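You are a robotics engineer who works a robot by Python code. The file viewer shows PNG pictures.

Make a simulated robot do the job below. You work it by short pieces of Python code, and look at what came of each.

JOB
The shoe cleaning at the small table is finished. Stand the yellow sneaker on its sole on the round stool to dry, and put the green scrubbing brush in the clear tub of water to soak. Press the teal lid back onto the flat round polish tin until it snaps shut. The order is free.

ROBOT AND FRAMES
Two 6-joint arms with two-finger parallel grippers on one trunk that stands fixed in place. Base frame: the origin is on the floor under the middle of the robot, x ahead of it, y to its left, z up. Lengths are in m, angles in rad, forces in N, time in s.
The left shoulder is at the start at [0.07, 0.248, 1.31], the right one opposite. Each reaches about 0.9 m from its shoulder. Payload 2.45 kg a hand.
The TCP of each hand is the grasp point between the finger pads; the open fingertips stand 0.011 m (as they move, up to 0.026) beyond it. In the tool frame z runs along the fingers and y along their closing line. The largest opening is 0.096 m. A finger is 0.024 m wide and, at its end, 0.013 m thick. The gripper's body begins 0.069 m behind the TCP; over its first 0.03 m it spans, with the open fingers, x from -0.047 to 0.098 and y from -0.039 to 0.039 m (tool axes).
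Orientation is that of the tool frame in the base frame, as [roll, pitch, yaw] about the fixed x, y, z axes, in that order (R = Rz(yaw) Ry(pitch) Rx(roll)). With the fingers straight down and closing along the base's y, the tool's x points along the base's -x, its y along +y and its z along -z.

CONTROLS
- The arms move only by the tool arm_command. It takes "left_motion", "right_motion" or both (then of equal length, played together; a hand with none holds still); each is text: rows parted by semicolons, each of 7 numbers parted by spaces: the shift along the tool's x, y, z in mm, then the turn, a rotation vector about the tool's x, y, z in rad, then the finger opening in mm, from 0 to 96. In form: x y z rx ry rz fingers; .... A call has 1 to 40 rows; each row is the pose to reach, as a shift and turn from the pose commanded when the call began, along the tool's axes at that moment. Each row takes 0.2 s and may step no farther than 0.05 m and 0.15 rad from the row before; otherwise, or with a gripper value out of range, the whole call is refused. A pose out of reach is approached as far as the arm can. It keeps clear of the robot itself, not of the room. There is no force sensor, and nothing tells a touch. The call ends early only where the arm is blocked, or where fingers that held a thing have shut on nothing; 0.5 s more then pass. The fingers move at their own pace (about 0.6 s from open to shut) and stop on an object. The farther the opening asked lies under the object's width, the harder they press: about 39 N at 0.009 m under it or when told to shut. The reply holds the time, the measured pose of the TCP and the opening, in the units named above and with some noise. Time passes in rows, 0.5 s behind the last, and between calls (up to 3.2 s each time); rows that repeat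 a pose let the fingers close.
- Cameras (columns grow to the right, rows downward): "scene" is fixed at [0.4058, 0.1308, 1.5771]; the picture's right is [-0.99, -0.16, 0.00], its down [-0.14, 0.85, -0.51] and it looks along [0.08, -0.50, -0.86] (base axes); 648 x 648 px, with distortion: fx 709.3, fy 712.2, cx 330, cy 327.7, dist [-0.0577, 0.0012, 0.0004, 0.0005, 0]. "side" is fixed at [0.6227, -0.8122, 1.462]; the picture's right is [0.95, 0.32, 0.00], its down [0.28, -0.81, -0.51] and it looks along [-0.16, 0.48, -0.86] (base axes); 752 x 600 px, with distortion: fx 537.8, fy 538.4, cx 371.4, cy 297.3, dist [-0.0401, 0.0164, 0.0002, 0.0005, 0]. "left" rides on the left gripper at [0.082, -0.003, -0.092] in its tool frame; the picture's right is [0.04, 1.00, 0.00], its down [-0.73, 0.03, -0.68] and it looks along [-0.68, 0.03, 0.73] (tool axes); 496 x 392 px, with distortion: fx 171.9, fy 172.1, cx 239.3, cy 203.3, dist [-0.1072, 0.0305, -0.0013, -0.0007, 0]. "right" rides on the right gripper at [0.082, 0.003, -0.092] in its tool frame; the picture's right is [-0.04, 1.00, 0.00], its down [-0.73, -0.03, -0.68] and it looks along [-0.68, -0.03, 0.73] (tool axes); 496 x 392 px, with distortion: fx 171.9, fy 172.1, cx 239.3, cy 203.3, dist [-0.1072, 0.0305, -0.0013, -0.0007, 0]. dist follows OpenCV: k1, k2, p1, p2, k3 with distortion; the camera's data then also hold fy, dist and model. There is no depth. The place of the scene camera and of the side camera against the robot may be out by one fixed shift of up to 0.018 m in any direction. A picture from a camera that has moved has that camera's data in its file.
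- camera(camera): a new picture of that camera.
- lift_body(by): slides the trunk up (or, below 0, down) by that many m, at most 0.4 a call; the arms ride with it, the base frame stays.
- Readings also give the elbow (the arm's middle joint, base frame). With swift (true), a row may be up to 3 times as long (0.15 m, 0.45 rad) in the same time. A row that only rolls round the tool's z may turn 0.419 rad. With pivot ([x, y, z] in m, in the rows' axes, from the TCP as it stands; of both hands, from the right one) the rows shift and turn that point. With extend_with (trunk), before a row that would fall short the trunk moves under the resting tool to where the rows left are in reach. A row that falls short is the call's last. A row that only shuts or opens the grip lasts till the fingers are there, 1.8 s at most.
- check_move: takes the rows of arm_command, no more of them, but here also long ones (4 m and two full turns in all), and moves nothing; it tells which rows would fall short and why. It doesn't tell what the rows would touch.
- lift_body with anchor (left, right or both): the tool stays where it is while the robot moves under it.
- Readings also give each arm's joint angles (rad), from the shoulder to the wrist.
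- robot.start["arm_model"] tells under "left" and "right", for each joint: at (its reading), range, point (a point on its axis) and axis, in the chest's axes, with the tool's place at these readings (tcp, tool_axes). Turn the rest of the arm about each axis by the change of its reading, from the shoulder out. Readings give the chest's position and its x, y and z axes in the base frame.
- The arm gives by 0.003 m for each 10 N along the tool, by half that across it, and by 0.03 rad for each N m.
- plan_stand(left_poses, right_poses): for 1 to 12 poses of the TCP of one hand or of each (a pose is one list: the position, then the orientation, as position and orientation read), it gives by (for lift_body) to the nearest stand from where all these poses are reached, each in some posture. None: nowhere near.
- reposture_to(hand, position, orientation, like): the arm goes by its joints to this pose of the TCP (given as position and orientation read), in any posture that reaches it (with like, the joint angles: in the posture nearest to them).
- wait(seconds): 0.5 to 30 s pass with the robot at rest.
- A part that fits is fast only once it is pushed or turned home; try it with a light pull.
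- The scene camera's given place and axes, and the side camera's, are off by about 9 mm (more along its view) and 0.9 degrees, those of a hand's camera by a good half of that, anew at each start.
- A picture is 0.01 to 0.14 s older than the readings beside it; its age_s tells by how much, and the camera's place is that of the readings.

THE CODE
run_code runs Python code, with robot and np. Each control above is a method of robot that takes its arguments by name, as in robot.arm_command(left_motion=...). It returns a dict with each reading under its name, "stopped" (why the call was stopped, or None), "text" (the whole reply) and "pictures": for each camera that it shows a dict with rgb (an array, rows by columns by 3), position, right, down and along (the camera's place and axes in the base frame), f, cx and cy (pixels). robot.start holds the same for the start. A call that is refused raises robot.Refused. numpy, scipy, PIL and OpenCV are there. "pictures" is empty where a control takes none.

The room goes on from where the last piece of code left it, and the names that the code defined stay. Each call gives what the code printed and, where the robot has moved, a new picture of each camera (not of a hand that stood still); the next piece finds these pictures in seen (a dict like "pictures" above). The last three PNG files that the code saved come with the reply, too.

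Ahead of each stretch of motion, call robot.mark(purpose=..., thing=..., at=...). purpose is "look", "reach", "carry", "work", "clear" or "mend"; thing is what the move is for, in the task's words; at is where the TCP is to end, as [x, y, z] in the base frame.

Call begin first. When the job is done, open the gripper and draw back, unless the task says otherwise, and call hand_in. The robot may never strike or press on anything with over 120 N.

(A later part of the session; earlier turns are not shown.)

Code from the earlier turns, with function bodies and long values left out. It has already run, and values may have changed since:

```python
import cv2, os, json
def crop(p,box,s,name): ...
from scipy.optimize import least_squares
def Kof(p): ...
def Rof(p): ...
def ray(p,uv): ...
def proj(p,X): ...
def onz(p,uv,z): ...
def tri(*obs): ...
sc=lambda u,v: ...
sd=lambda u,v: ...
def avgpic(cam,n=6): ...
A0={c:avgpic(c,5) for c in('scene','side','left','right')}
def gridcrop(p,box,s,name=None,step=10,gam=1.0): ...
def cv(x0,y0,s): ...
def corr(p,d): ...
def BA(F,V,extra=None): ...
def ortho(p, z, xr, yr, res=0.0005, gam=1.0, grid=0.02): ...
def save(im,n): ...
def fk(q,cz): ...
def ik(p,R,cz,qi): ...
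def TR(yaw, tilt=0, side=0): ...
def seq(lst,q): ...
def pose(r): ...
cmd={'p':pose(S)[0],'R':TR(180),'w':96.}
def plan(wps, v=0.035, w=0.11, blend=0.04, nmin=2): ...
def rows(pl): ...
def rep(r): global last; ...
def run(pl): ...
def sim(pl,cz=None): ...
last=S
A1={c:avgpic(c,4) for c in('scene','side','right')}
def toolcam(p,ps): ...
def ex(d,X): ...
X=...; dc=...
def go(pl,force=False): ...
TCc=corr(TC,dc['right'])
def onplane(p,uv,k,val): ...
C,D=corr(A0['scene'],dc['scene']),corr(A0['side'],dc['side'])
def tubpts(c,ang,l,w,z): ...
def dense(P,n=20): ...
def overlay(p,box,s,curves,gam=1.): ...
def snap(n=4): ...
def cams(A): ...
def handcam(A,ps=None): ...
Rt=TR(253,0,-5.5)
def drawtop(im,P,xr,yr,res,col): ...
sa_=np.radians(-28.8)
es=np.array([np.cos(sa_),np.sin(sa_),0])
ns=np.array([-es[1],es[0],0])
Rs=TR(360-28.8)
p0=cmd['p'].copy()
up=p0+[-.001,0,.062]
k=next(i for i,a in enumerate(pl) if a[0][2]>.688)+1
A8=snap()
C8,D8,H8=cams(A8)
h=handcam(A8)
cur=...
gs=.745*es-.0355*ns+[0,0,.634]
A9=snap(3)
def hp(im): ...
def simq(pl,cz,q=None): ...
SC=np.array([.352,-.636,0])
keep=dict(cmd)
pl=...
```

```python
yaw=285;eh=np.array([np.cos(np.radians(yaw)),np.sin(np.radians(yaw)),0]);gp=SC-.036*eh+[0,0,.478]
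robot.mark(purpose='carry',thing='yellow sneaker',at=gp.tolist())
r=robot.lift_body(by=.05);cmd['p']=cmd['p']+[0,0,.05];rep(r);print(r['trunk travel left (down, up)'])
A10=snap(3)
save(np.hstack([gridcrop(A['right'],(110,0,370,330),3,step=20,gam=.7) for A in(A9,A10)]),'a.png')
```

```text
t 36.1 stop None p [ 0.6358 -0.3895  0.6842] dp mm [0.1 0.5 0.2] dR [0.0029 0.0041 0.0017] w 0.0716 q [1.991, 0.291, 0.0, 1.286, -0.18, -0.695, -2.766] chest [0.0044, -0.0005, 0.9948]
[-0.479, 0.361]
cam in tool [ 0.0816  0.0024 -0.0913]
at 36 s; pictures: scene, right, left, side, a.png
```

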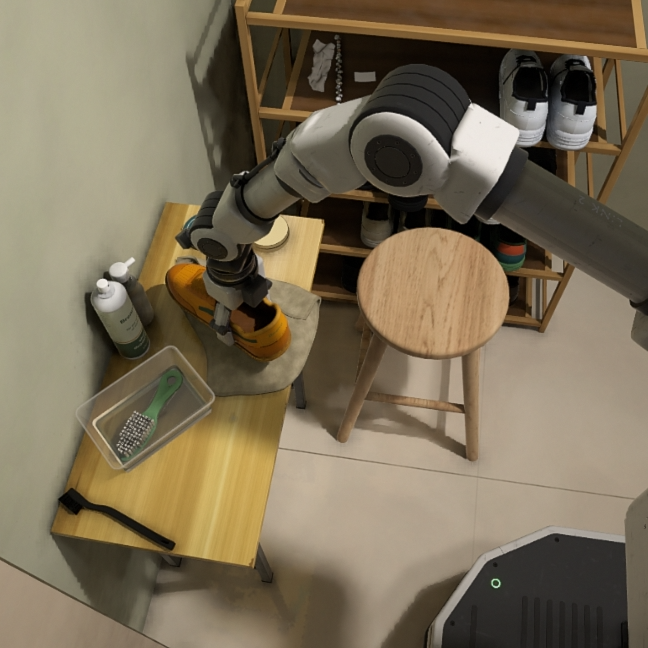

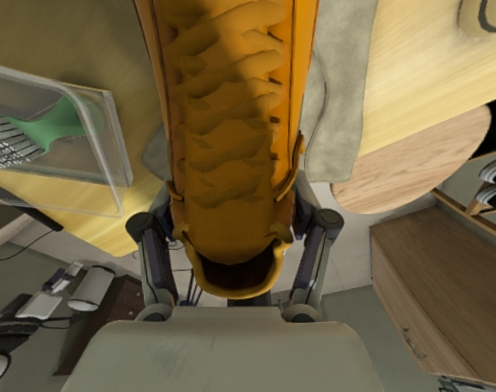

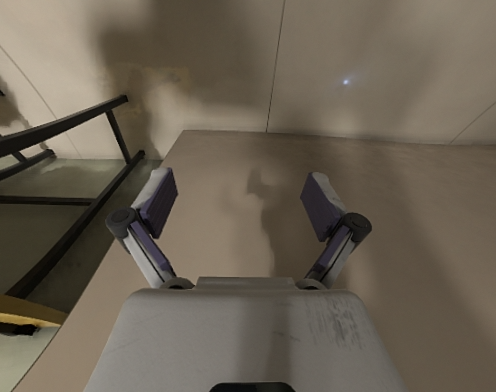

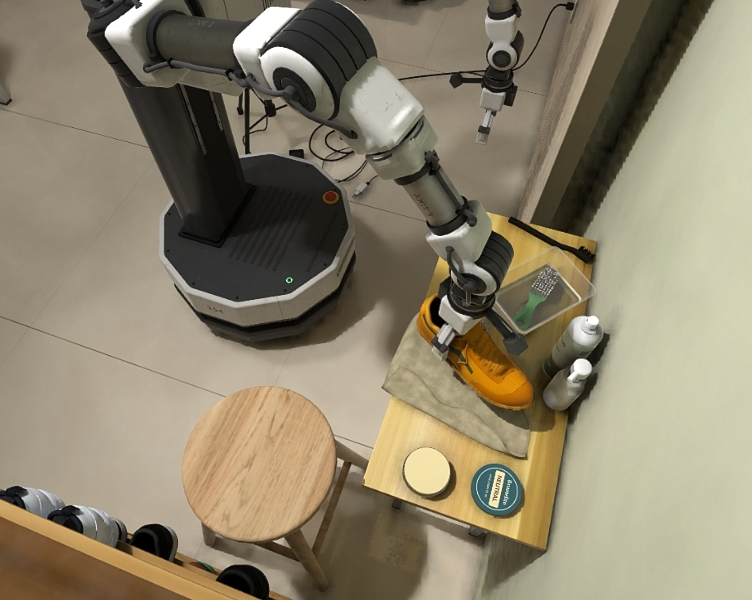

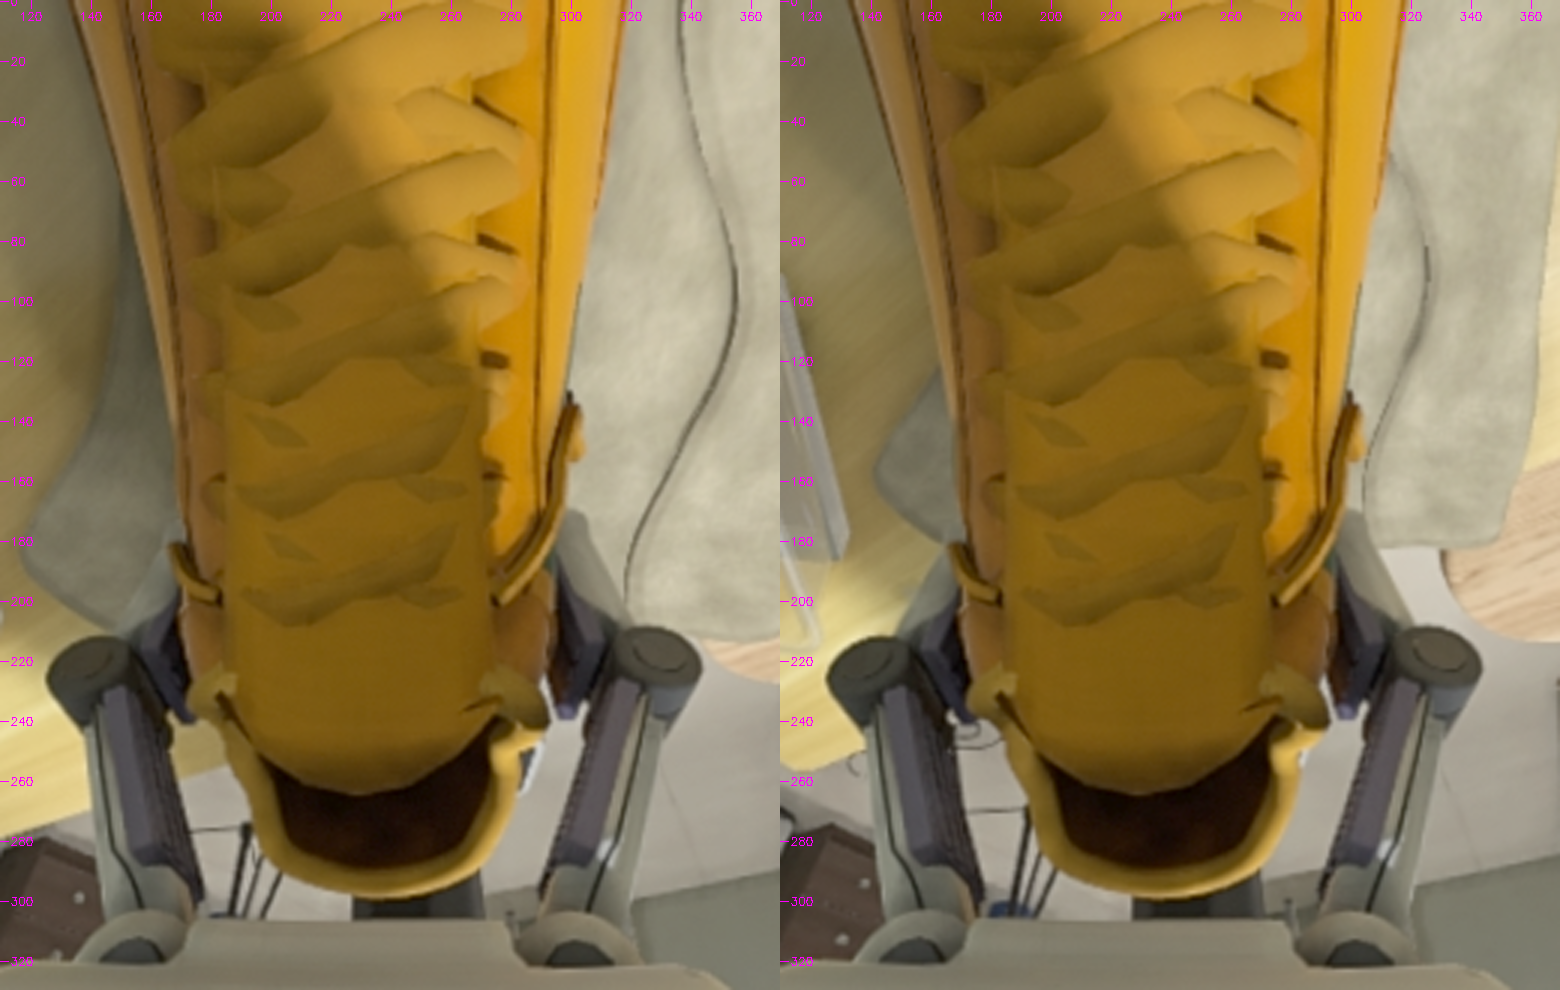

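```python
Rp=TR(285)
pl=plan([((.405,-.54,.684),TR(290),62),(gp+[0,0,.06],Rp,62),(gp+[0,0,.004],Rp,62)],v=.032,blend=.04)+[(gp,Rp,62.)]
robot.mark(purpose='carry',thing='yellow sneaker',at=gp.tolist())
r=go(pl)
A11=snap(4)
save(np.hstack([gridcrop(A['right'],(110,0,370,330),3,step=20,gam=.7) for A in(A10,A11)]),'a.png')
save(np.hstack([gridcrop(A11['scene'],(350,210,520,380),4,step=20,gam=.8),gridcrop(A11['side'],(175,378,345,548),4,step=20,gam=.8)]),'b.png')
```

```text
check: every row is in reach
t 40.4 stop None p [ 0.3442 -0.6021  0.4821] dp mm [ 1.5 -0.9  4.1] dR [ 0.0042 -0.0078  0.001 ] w 0.0716 q [1.712, 1.005, 0.0, 1.527, -0.749, -0.159, -2.093] chest [0.0044, 0.0001, 0.9943]
cam in tool [ 0.0811  0.0034 -0.0913]
at 40 s; pictures: scene, right, side, a.png, b.png
```

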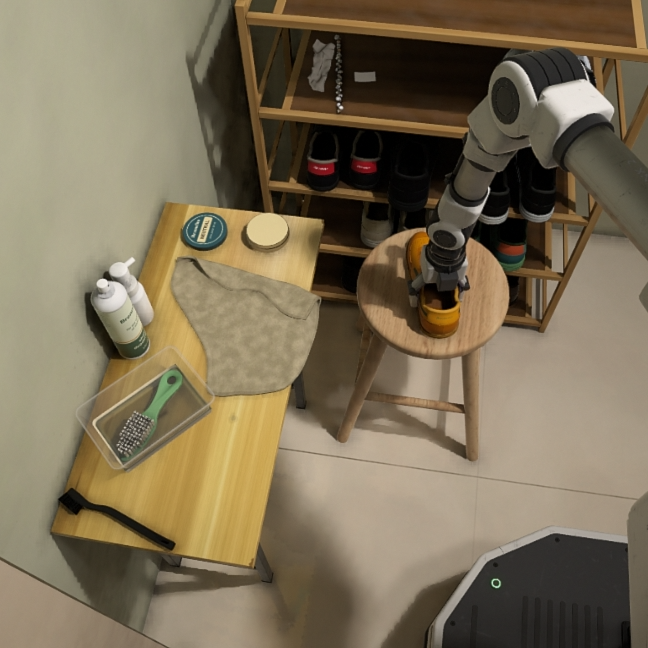

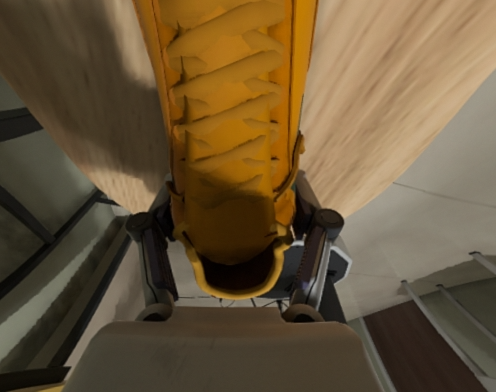

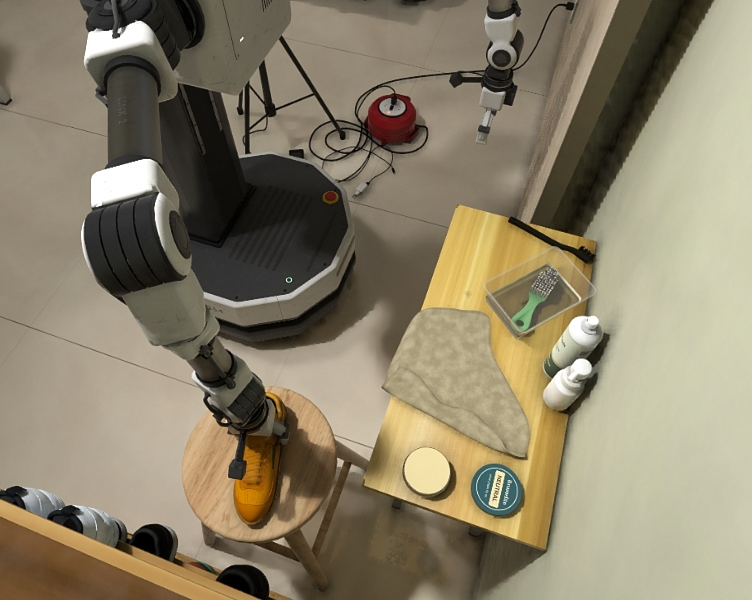

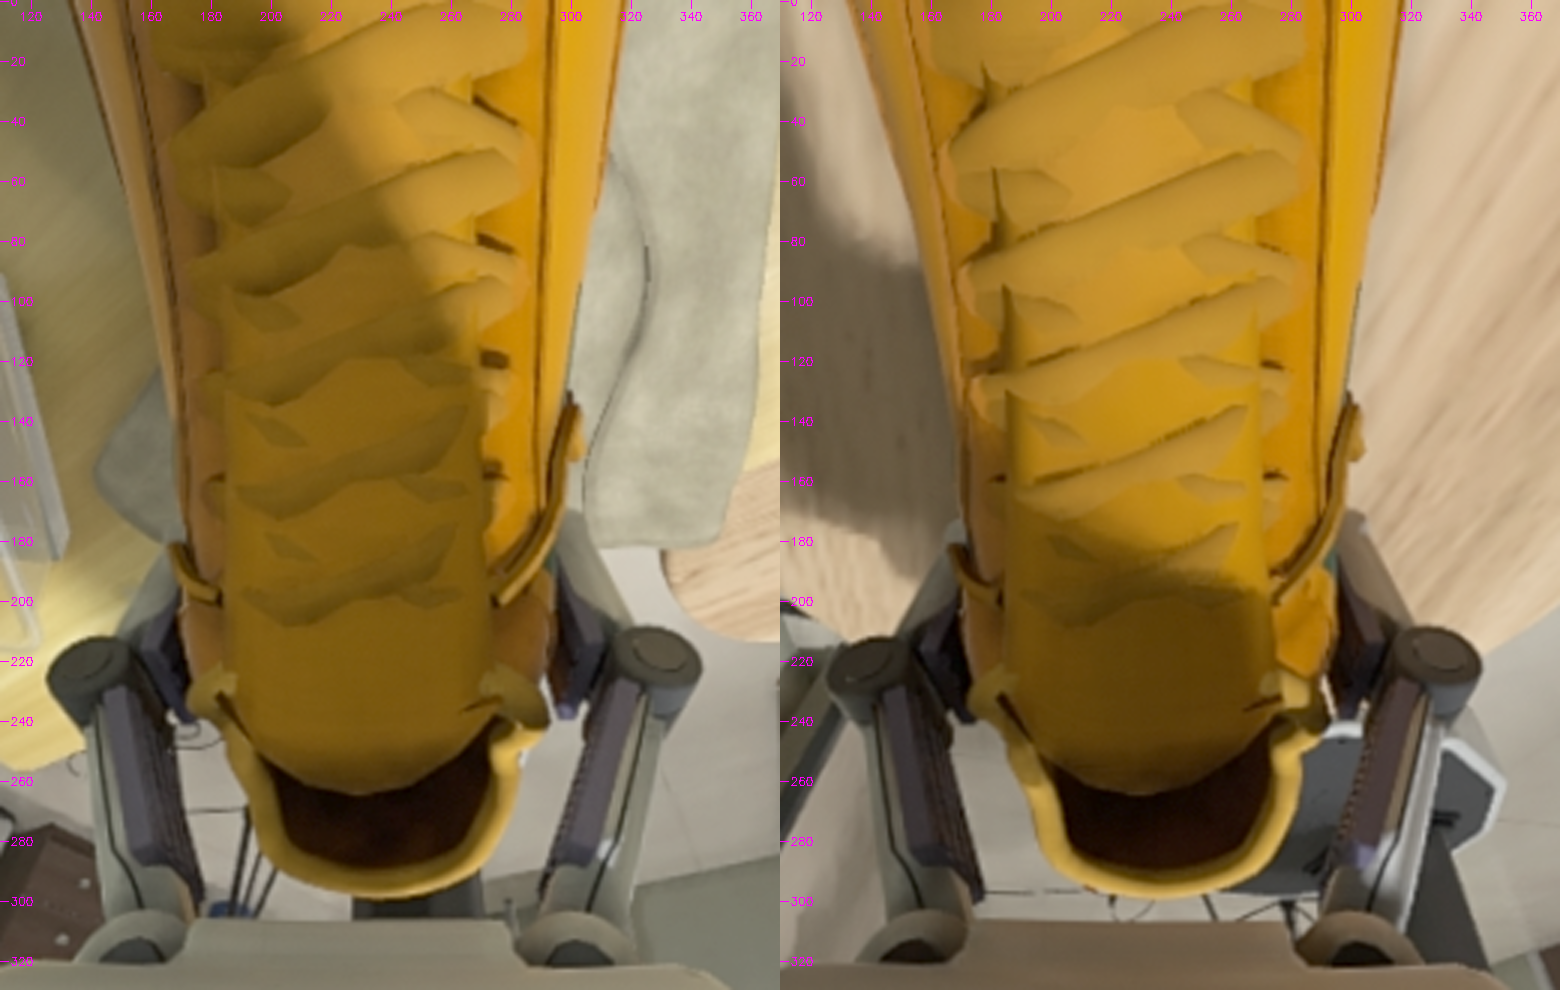

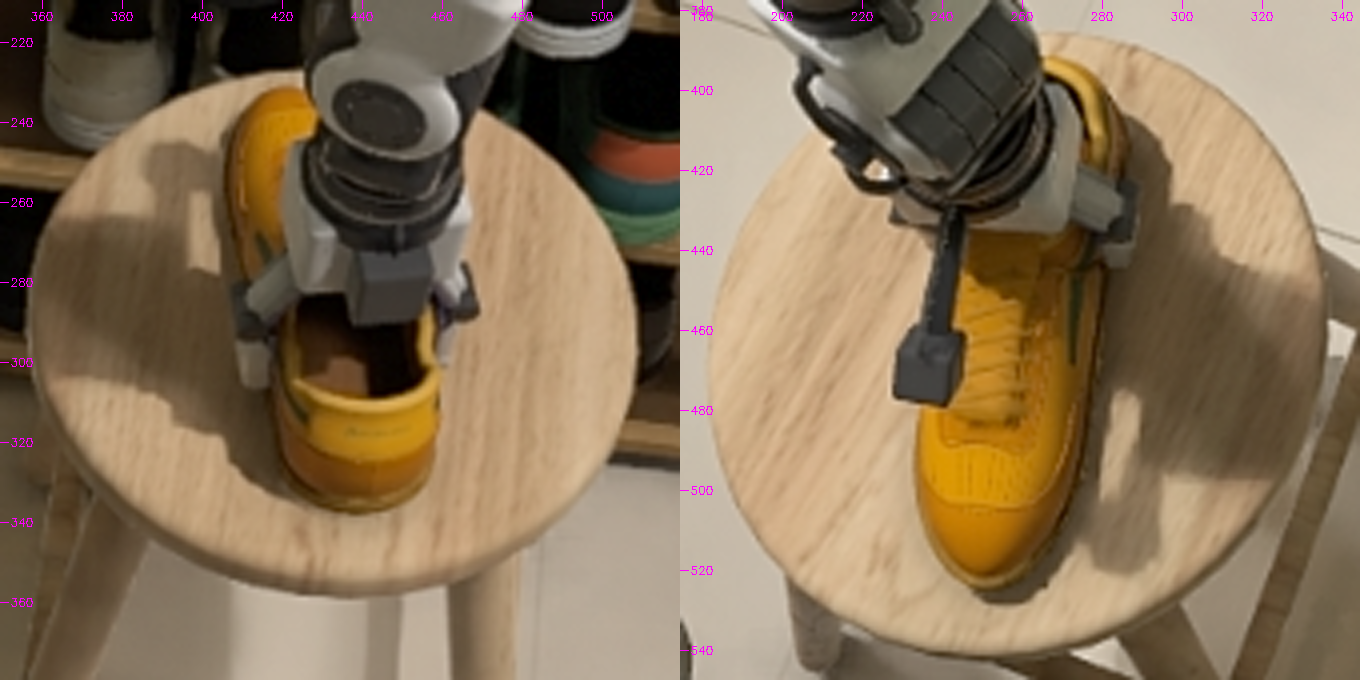

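```python
A11b=snap(10);C11,D11,_=cams(A11b)
save(np.vstack([gridcrop(C11,(175,203,300,258),11,step=10,gam=.8),gridcrop(D11,(400,440,525,525),11,step=10,gam=.8)]),'a.png')
save(np.hstack([gridcrop(A8['right'],(400,0,496,70),8,step=10,gam=.8),gridcrop(A1['right'],(0,95,50,165),8,step=10,gam=.7)]),'b.png')
save(gridcrop(A0['right'],(176,195,226,245),16,step=10,gam=.8),'c.png')
from scipy.ndimage import map_coordinates,gaussian_filter1d
def circ(c,r,n=90,a0=0,a1=360):
    a=np.radians(np.linspace(a0,a1,n,endpoint=False));return np.c_[c[0]+r*np.cos(a),c[1]+r*np.sin(a),np.full(n,c[2])]
def edges(p,c,r,dr=.003,mode='fall',n=72,a0=0,a1=360,ch=None):
    g=p['rgb'].astype(float);g=g.mean(2) if ch is None else g@np.array(ch,float);out=[]
    rs=np.linspace(r-dr,r+dr,61)
    for a in np.radians(np.linspace(a0,a1,n,endpoint=False)):
        uv=proj(p,np.c_[c[0]+rs*np.cos(a),c[1]+rs*np.sin(a),np.full(61,c[2])])
        if uv.min()<1 or uv[:,0].max()>g.shape[1]-2 or uv[:,1].max()>g.shape[0]-2: continue
        v=map_coordinates(g,[uv[:,1],uv[:,0]],order=3,prefilter=False)
        s={'fall':-np.gradient(v),'rise':np.gradient(v),'peak':v}[mode];k=s.argmax()
        if 1<k<59: out.append(uv[k])
    return np.array(out)
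def fitc(obs,c,r,fixz=None):
    rays=[ray(p,uv) for p,E in obs for uv in E];O=np.array([a for a,b in rays]);Dd=np.array([b for a,b in rays])
    def f(x):
        z=x[2] if fixz is None else fixz
        Q=O+Dd*((z-O[:,2])/Dd[:,2])[:,None];return np.hypot(Q[:,0]-x[0],Q[:,1]-x[1])-x[3]
    o=least_squares(f,np.r_[c,r],loss='soft_l1',f_scale=.0002,x_scale=.001,gtol=1e-14);return o.x,round(float(np.median(abs(o.fun)))*1000,3)
Et=[(p,edges(p,X['tin'],.0355,.003)) for p in(C11,D11)];print('tin',fitc(Et,X['tin'],.0355))
Er=[(p,edges(p,X['lid'],.0325,.003,'peak')) for p in(C11,D11)];print('ring',fitc(Er,X['lid'],.0325))
for o_ in Et: print(fitc([o_],X['tin'],.0355,.618))
for o_ in Er: print(fitc([o_],X['lid'],.0325,.610))
print('lid outer',fitc([(D11,edges(D11,X['lid'],.039,.003,'rise',ch=(1,0,0)))],X['lid'],.039,.607))
```

```text
cam in tool [ 0.0811  0.0034 -0.0913]
tin (array([ 0.6504, -0.5962,  0.6192,  0.035 ]), 0.234)
ring (array([ 0.7595, -0.5859,  0.6111,  0.0309]), 0.123)
(array([ 0.6509, -0.597 ,  0.6181,  0.035 ]), 0.293)
(array([ 0.6502, -0.596 ,  0.6178,  0.035 ]), 0.134)
(array([ 0.76  , -0.5867,  0.6098,  0.0309]), 0.136)
(array([ 0.7595, -0.5856,  0.6098,  0.031 ]), 0.099)
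lid outer (array([ 0.76  , -0.5865,  0.6098,  0.0396]), 0.231)
at 40 s; pictures: a.png, b.png, c.png
```

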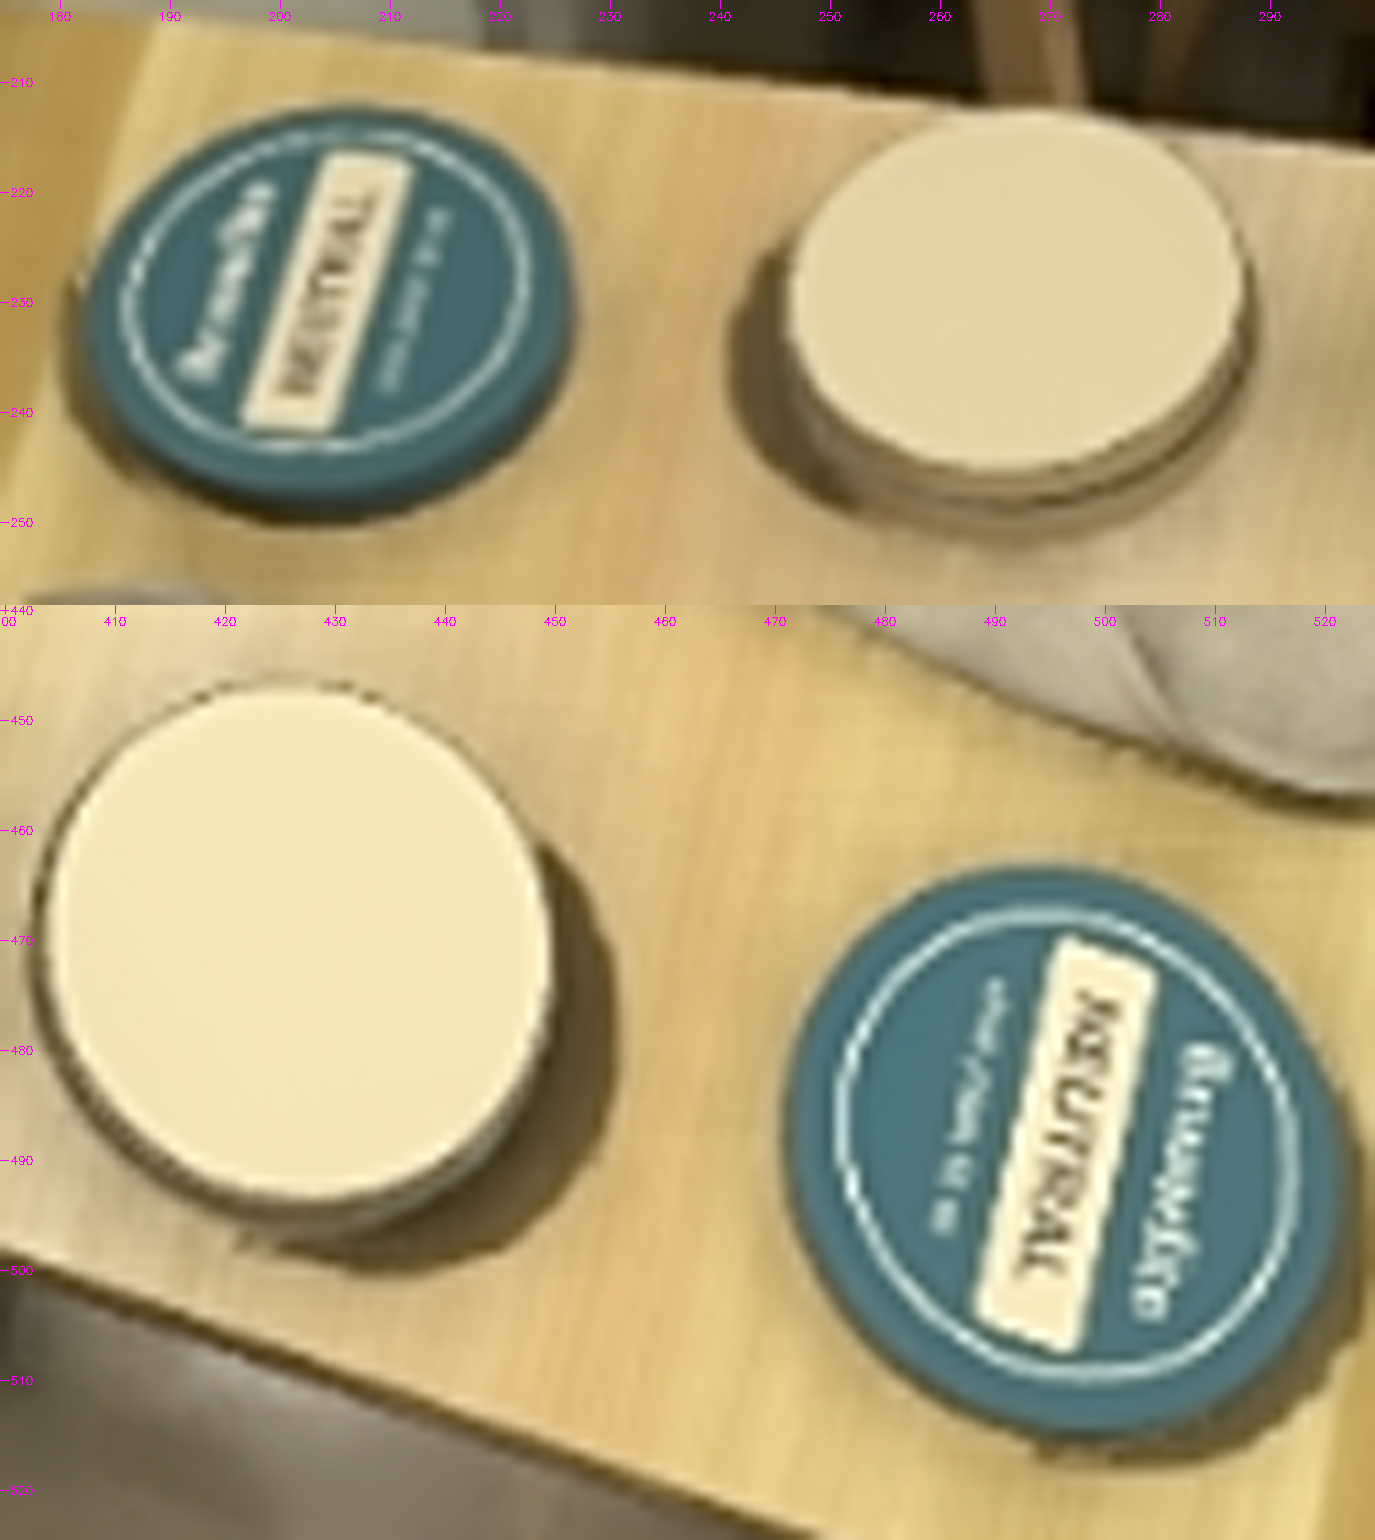

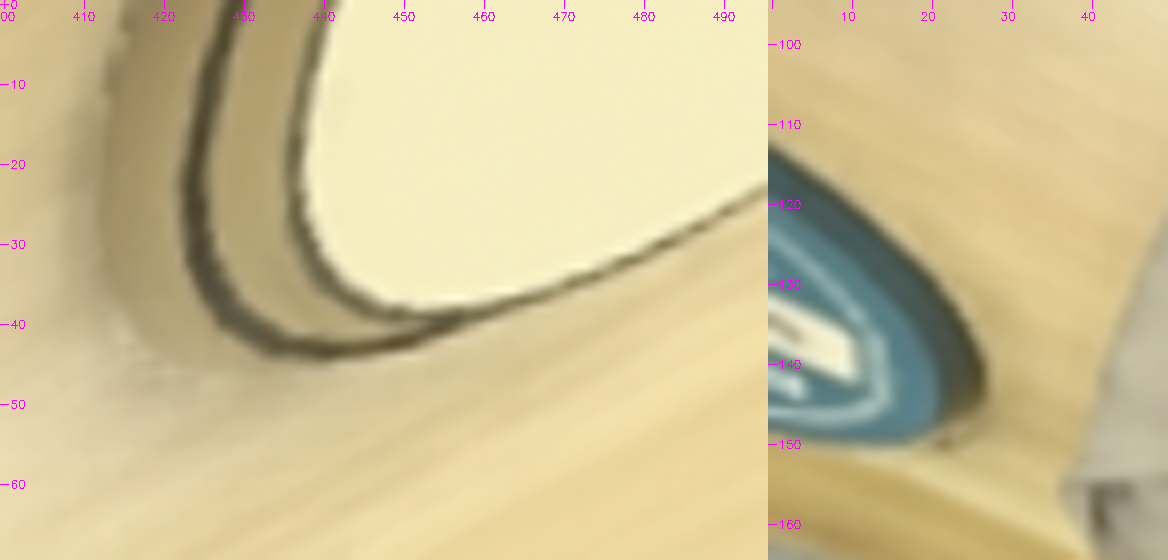

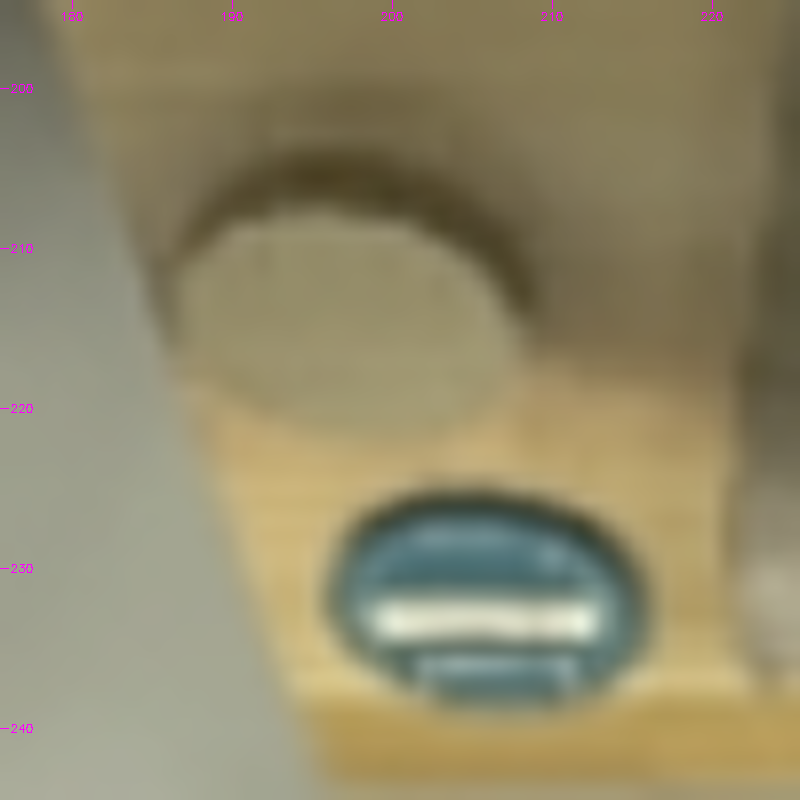

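```python
LID=np.array([.7597,-.586,0]);TIN=np.array([.6504,-.5962,0])
keep=dict(cmd)
for tilt,yaw,dz in((27,324,.10),(28,324,.09),(29,324,.08),(28,320,.09),(28,327,.09)):
    Rl=TR(yaw,tilt)
    pl=plan([(gp+[0,0,.10],Rp,96),((.47,-.585,.695),TR(300,6),96),(LID+[0,0,.655+dz],Rl,96)])
    print(tilt,yaw,dz);q=simq(pl,.9948);cz=.9948-dz
    seq([('hover',LID+[0,0,.655],Rl,cz),('lid',LID+[0,0,.6215],Rl,cz),('mid',(LID+TIN)/2+[0,0,.66],Rl,cz),('tin',TIN+[0,0,.64],Rl,cz),('press',TIN+[0,0,.615],Rl,cz)],q)
```

```text
27 324 0.1
cz 0.995 max q2 1.36 max q6 -0.18 err 0.0000 margin 0.17 dq 0.30
hover [ 1.76  0.44  0.    0.56 -0.24 -0.73 -2.83] err 0.0000 margin 0.17 elbow [ 0.41 -0.41  0.93] wrist [ 0.68 -0.53  0.84]
lid [ 1.67  0.44  0.    0.5  -0.19 -0.71 -2.84] err 0.0000 margin 0.16 elbow [ 0.41 -0.41  0.9 ] wrist [ 0.68 -0.53  0.81]
mid [ 2.    0.53  0.    1.02 -0.54 -0.51 -2.64] err 0.0000 margin 0.36 elbow [ 0.38 -0.44  1.  ] wrist [ 0.63 -0.54  0.84]
tin [ 2.11  0.64  0.    1.29 -0.93 -0.38 -2.34] err 0.0000 margin 0.67 elbow [ 0.34 -0.47  1.02] wrist [ 0.57 -0.54  0.82]
press [ 2.05  0.63  0.    1.27 -0.93 -0.34 -2.32] err 0.0000 margin 0.68 elbow [ 0.35 -0.47  1.01] wrist [ 0.57 -0.54  0.8 ]
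28 324 0.09
cz 0.995 max q2 1.36 max q6 -0.18 err 0.0000 margin 0.19 dq 0.30
hover [ 1.75  0.44  0.    0.59 -0.25 -0.68 -2.81] err 0.0000 margin 0.19 elbow [ 0.41 -0.41  0.94] wrist [ 0.68 -0.53  0.84]
lid [ 1.67  0.44  0.    0.52 -0.21 -0.66 -2.83] err 0.0000 margin 0.17 elbow [ 0.41 -0.41  0.91] wrist [ 0.68 -0.53  0.8 ]
mid [ 1.99  0.53  0.    1.03 -0.57 -0.47 -2.6 ] err 0.0000 margin 0.40 elbow [ 0.38 -0.44  1.01] wrist [ 0.63 -0.53  0.84]
tin [ 2.09  0.64  0.    1.3  -1.   -0.35 -2.26] err 0.0000 margin 0.74 elbow [ 0.35 -0.47  1.03] wrist [ 0.57 -0.54  0.82]
press [ 2.03  0.63  0.    1.28 -1.   -0.31 -2.24] err 0.0000 margin 0.76 elbow [ 0.36 -0.47  1.01] wrist [ 0.57 -0.54  0.8 ]
29 324 0.08
cz 0.995 max q2 1.36 max q6 -0.18 err 0.0000 margin 0.21 dq 0.30
hover [ 1.75  0.44  0.    0.61 -0.27 -0.63 -2.79] err 0.0000 margin 0.21 elbow [ 0.41 -0.41  0.94] wrist [ 0.68 -0.53  0.84]
lid [ 1.66  0.44  0.    0.54 -0.22 -0.62 -2.81] err 0.0000 margin 0.19 elbow [ 0.41 -0.41  0.91] wrist [ 0.68 -0.53  0.8 ]
mid [ 1.97  0.53  0.    1.05 -0.61 -0.43 -2.56] err 0.0000 margin 0.44 elbow [ 0.38 -0.44  1.01] wrist [ 0.62 -0.53  0.84]
tin [ 2.07  0.63  0.    1.31 -1.08 -0.32 -2.18] err 0.0000 margin 0.83 elbow [ 0.35 -0.47  1.03] wrist [ 0.57 -0.54  0.82]
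press [ 2.01  0.62  0.    1.28 -1.09 -0.28 -2.15] err 0.0000 margin 0.85 elbow [ 0.36 -0.47  1.02] wrist [ 0.57 -0.54  0.8 ]
28 320 0.09
cz 0.995 max q2 1.36 max q6 -0.18 err 0.0000 margin 0.29 dq 0.30
hover [ 1.74  0.43  0.    0.56 -0.29 -0.71 -2.71] err 0.0000 margin 0.29 elbow [ 0.41 -0.41  0.93] wrist [ 0.69 -0.52  0.84]
lid [ 1.65  0.43  0.    0.49 -0.25 -0.69 -2.72] err 0.0000 margin 0.28 elbow [ 0.41 -0.4   0.9 ] wrist [ 0.69 -0.52  0.8 ]
mid [ 1.98  0.52  0.    1.03 -0.62 -0.49 -2.48] err 0.0000 margin 0.52 elbow [ 0.38 -0.44  1.01] wrist [ 0.63 -0.53  0.84]
tin [ 2.09  0.62  0.    1.29 -1.04 -0.38 -2.15] err 0.0000 margin 0.85 elbow [ 0.35 -0.47  1.03] wrist [ 0.58 -0.53  0.82]
press [ 2.03  0.61  0.    1.27 -1.04 -0.34 -2.13] err 0.0000 margin 0.88 elbow [ 0.36 -0.46  1.01] wrist [ 0.58 -0.53  0.8 ]
28 327 0.09
cz 0.995 max q2 1.36 max q6 -0.18 err 0.0000 margin 0.11 dq 0.30
hover [ 1.76  0.45  0.    0.6  -0.22 -0.66 -2.89] err 0.0000 margin 0.11 elbow [ 0.41 -0.41  0.94] wrist [ 0.68 -0.53  0.84]
lid [ 1.67  0.45  0.    0.54 -0.17 -0.65 -2.91] err 0.0000 margin 0.09 elbow [ 0.41 -0.41  0.91] wrist [ 0.68 -0.53  0.8 ]
mid [ 1.99  0.54  0.    1.04 -0.53 -0.45 -2.7 ] err 0.0000 margin 0.31 elbow [ 0.38 -0.44  1.01] wrist [ 0.62 -0.54  0.84]
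tin [ 2.1   0.65  0.    1.3  -0.96 -0.33 -2.36] err 0.0000 margin 0.64 elbow [ 0.34 -0.48  1.03] wrist [ 0.57 -0.54  0.82]
press [ 2.04  0.64  0.    1.28 -0.95 -0.29 -2.35] err 0.0000 margin 0.65 elbow [ 0.35 -0.47  1.01] wrist [ 0.57 -0.54  0.8 ]
at 40 s; pictures: none, as the robot has not moved
```

```python
Rl=TR(323,28)
robot.mark(purpose='clear',thing='yellow sneaker',at=(gp+[0,0,.09]).tolist())
r=go([(cmd['p'].copy(),Rp,96.)])
assert r['right_width']>.09
pl=plan([(gp+[0,0,.095],Rp,96),((.47,-.58,.695),TR(300,6),96),(LID+[0,0,.745],Rl,96)],v=.032,blend=.025)
k=next(i for i,a in enumerate(pl) if a[0][2]>.555)+1
t=robot.check_move(right_motion=rows(pl))['text'];print(t);assert 'every row' in t
r=go(pl[:k])
robot.mark(purpose='reach',thing='teal lid',at=(LID+[0,0,.622]).tolist())
r=go(pl[k:])
A12=snap(5)
r=robot.lift_body(by=-.09);cmd['p']=cmd['p']+[0,0,-.09];rep(r);print(r['trunk travel left (down, up)'])
A13=snap(5)
cur=[(circ(LID+[0,0,.6105],.031),(255,0,0)),(circ(TIN+[0,0,.6187],.035),(255,0,0)),(dense(np.array([X[t] for t in('T1','T2','T3','T4','T1')]),80),(0,0,255))]
save(overlay(handcam(A12),(100,20,400,320),3,cur),'a.png');save(overlay(handcam(A13),(100,20,400,320),3,cur),'b.png')
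```

```text
check: every row is in reach
t 41.9 stop None p [ 0.3425 -0.6021  0.4779] dp mm [-0.2 -0.9 -0.1] dR [0.0035 0.0026 0.001 ] w 0.0961 q [1.705, 0.998, 0.0, 1.529, -0.768, -0.161, -2.066] chest [0.0037, -0.0005, 0.9939]
every row is in reach
check: every row is in reach
t 43.6 stop None p [ 0.3471 -0.6003  0.5708] dp mm [0.2 0.2 1. ] dR [0.0015 0.0021 0.003 ] w 0.0961 q [2.3, 1.393, 0.0, 1.733, -1.578, -0.714, -1.588] chest [0.0034, -0.0006, 0.9939]
check: every row is in reach
t 47.3 stop None p [ 0.7587 -0.5861  0.7456] dp mm [-1.  -0.1  0.6] dR [0.0023 0.0054 0.001 ] w 0.0961 q [1.791, 0.447, 0.0, 0.644, -0.297, -0.661, -2.766] chest [0.0047, 0.0001, 0.9956]
cam in tool [ 0.081   0.0012 -0.0912]
t 49.0 stop None p [ 0.7587 -0.5869  0.6572] dp mm [-1.  -0.9  2.2] dR [ 0.0011  0.0038 -0.002 ] w 0.0961 q [1.798, 0.449, 0.0, 0.646, -0.3, -0.663, -2.763] chest [0.0041, -0.0005, 0.9024]
[-0.389, 0.451]
cam in tool [ 0.0802  0.0023 -0.093 ]
at 49 s; pictures: scene, right, left, side, a.png, b.png
```

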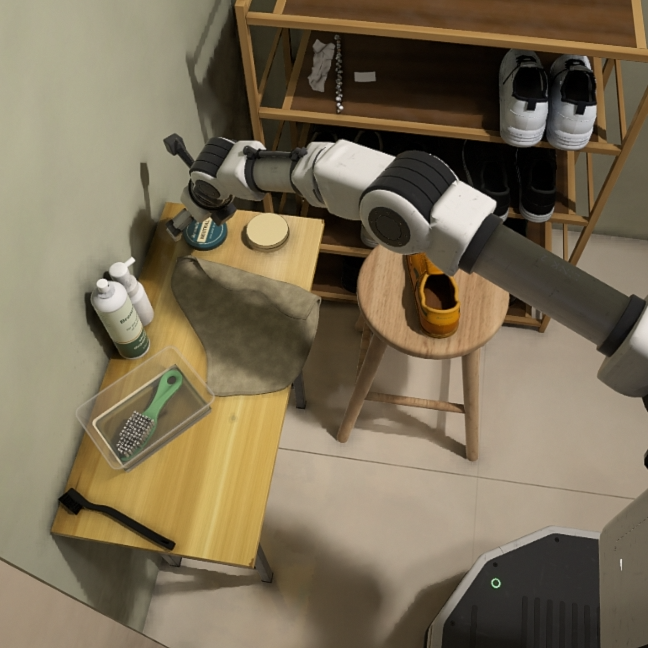

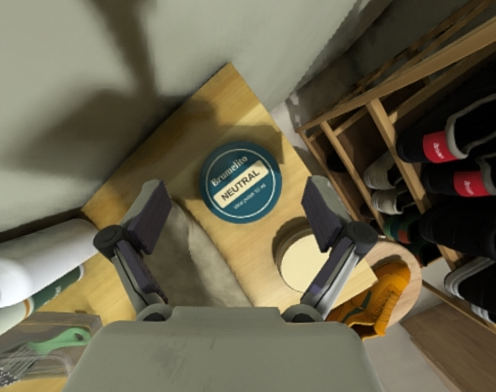

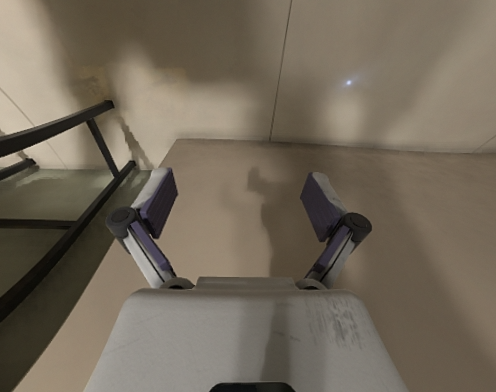

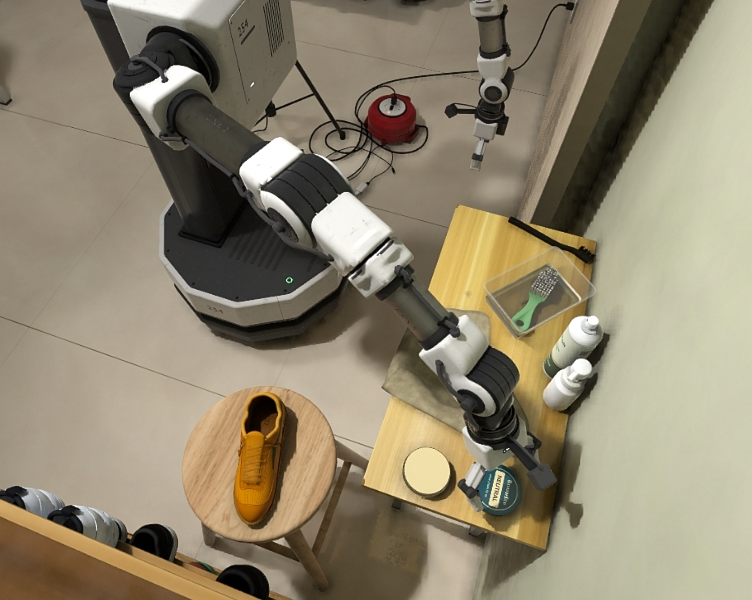

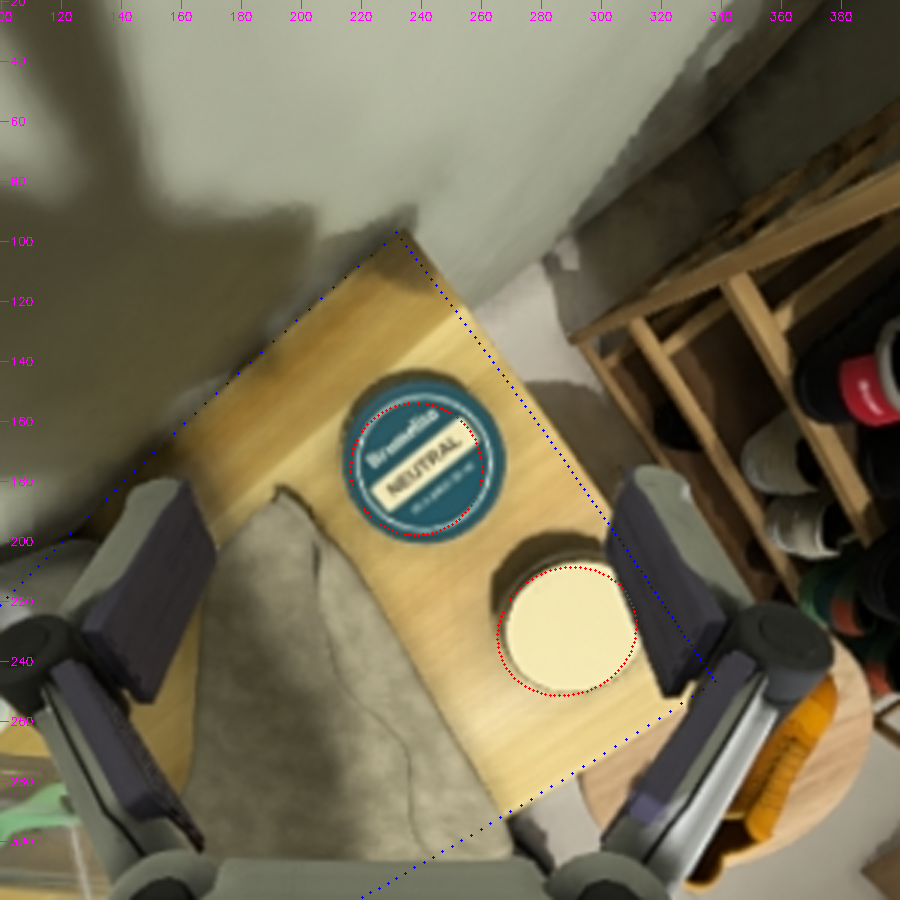

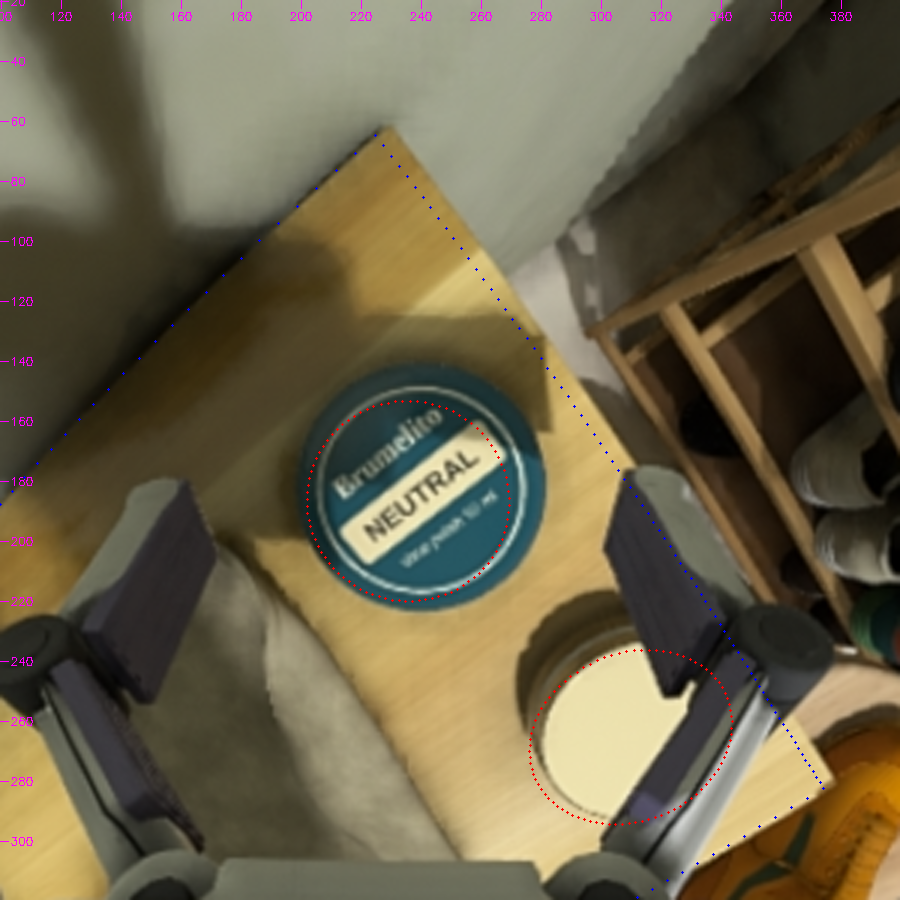

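```python
h12,h13=handcam(A12),handcam(A13)
def fitring(h,c0,r=.031,mode='peak',dr=.003,**k):
    c=np.array(c0,float)
    for i in range(3):
        E=edges(h,c,r,dr,mode,**k);x,e=fitc([(h,E)],c,r,c[2]);c[:2]=x[:2];r=x[3]
    return np.r_[c,r],e,E
o=[]
for n,h in(('12',h12),('13',h13),('12c',cams(A12)[2]),('13c',cams(A13)[2]),('12cmd',handcam(A12,A12['cmd'])),('13cmd',handcam(A13,A13['cmd']))):
    x,e,E=fitring(h,LID+[0,-.005,.6105]);o.append((h,E))
    xt,et,Et=fitring(h,TIN+[0,-.005,.6187],.035,'fall',.002,a0=-30 if n[:2]=='13' else -60,a1=130 if n[:2]=='13' else 220)
    print(n,'lid',x,e,'tin',xt,et,'diff',(xt-x)[:2])
print(fitc(o[:2],LID+[0,-.005,.6105],.031),fitc(o[2:4],LID+[0,-.005,.6105],.031),fitc(o[4:],LID+[0,-.005,.6105],.031))
C13,D13,_=cams(A13);p,R=A13['pose']
def fingerbox(p,R,w,ext):
    out=[]
    for s in(1,-1):
        P=np.array([[.012,s*w/2,ext],[.012,s*(w/2+.013),ext],[-.012,s*(w/2+.013),ext],[-.012,s*w/2,ext],[.012,s*w/2,ext]])
        out.append((dense(P@R.T+p,8),(255,0,0)))
    return out
cur=fingerbox(p,R,.096,.011)
save(np.hstack([overlay(C13,(155,190,245,270),9,cur,.7),overlay(D13,(450,445,540,525),9,cur,.7)]),'a.png')
save(overlay(h13,(130,130,350,270),6,cur,.7),'b.png')
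```

```text
12 lid [ 0.7596 -0.5906  0.6105  0.0311] 0.098 tin [ 0.65   -0.6013  0.6187  0.035 ] 0.198 diff [-0.1096 -0.0107]
13 lid [ 0.76   -0.5913  0.6105  0.031 ] 0.003 tin [ 0.6505 -0.6015  0.6187  0.0349] 0.132 diff [-0.1095 -0.0102]
12c lid [ 0.7606 -0.5888  0.6105  0.031 ] 0.097 tin [ 0.6516 -0.5994  0.6187  0.0348] 0.197 diff [-0.109  -0.0106]
13c lid [ 0.7589 -0.5893  0.6105  0.031 ] 0.008 tin [ 0.6494 -0.5997  0.6187  0.0349] 0.125 diff [-0.1095 -0.0104]
12cmd lid [ 0.7614 -0.5909  0.6105  0.0311] 0.084 tin [ 0.6523 -0.6014  0.6187  0.0347] 0.193 diff [-0.109  -0.0105]
13cmd lid [ 0.7614 -0.5907  0.6105  0.0306] 0.006 tin [ 0.6539 -0.6009  0.6187  0.0342] 0.128 diff [-0.1075 -0.0102]
(array([ 0.7594, -0.5906,  0.606 ,  0.0318]), 0.171) (array([ 0.7603, -0.5896,  0.6165,  0.03  ]), 0.508) (array([ 0.761 , -0.5904,  0.6057,  0.0316]), 0.149)
at 49 s; pictures: a.png, b.png
```

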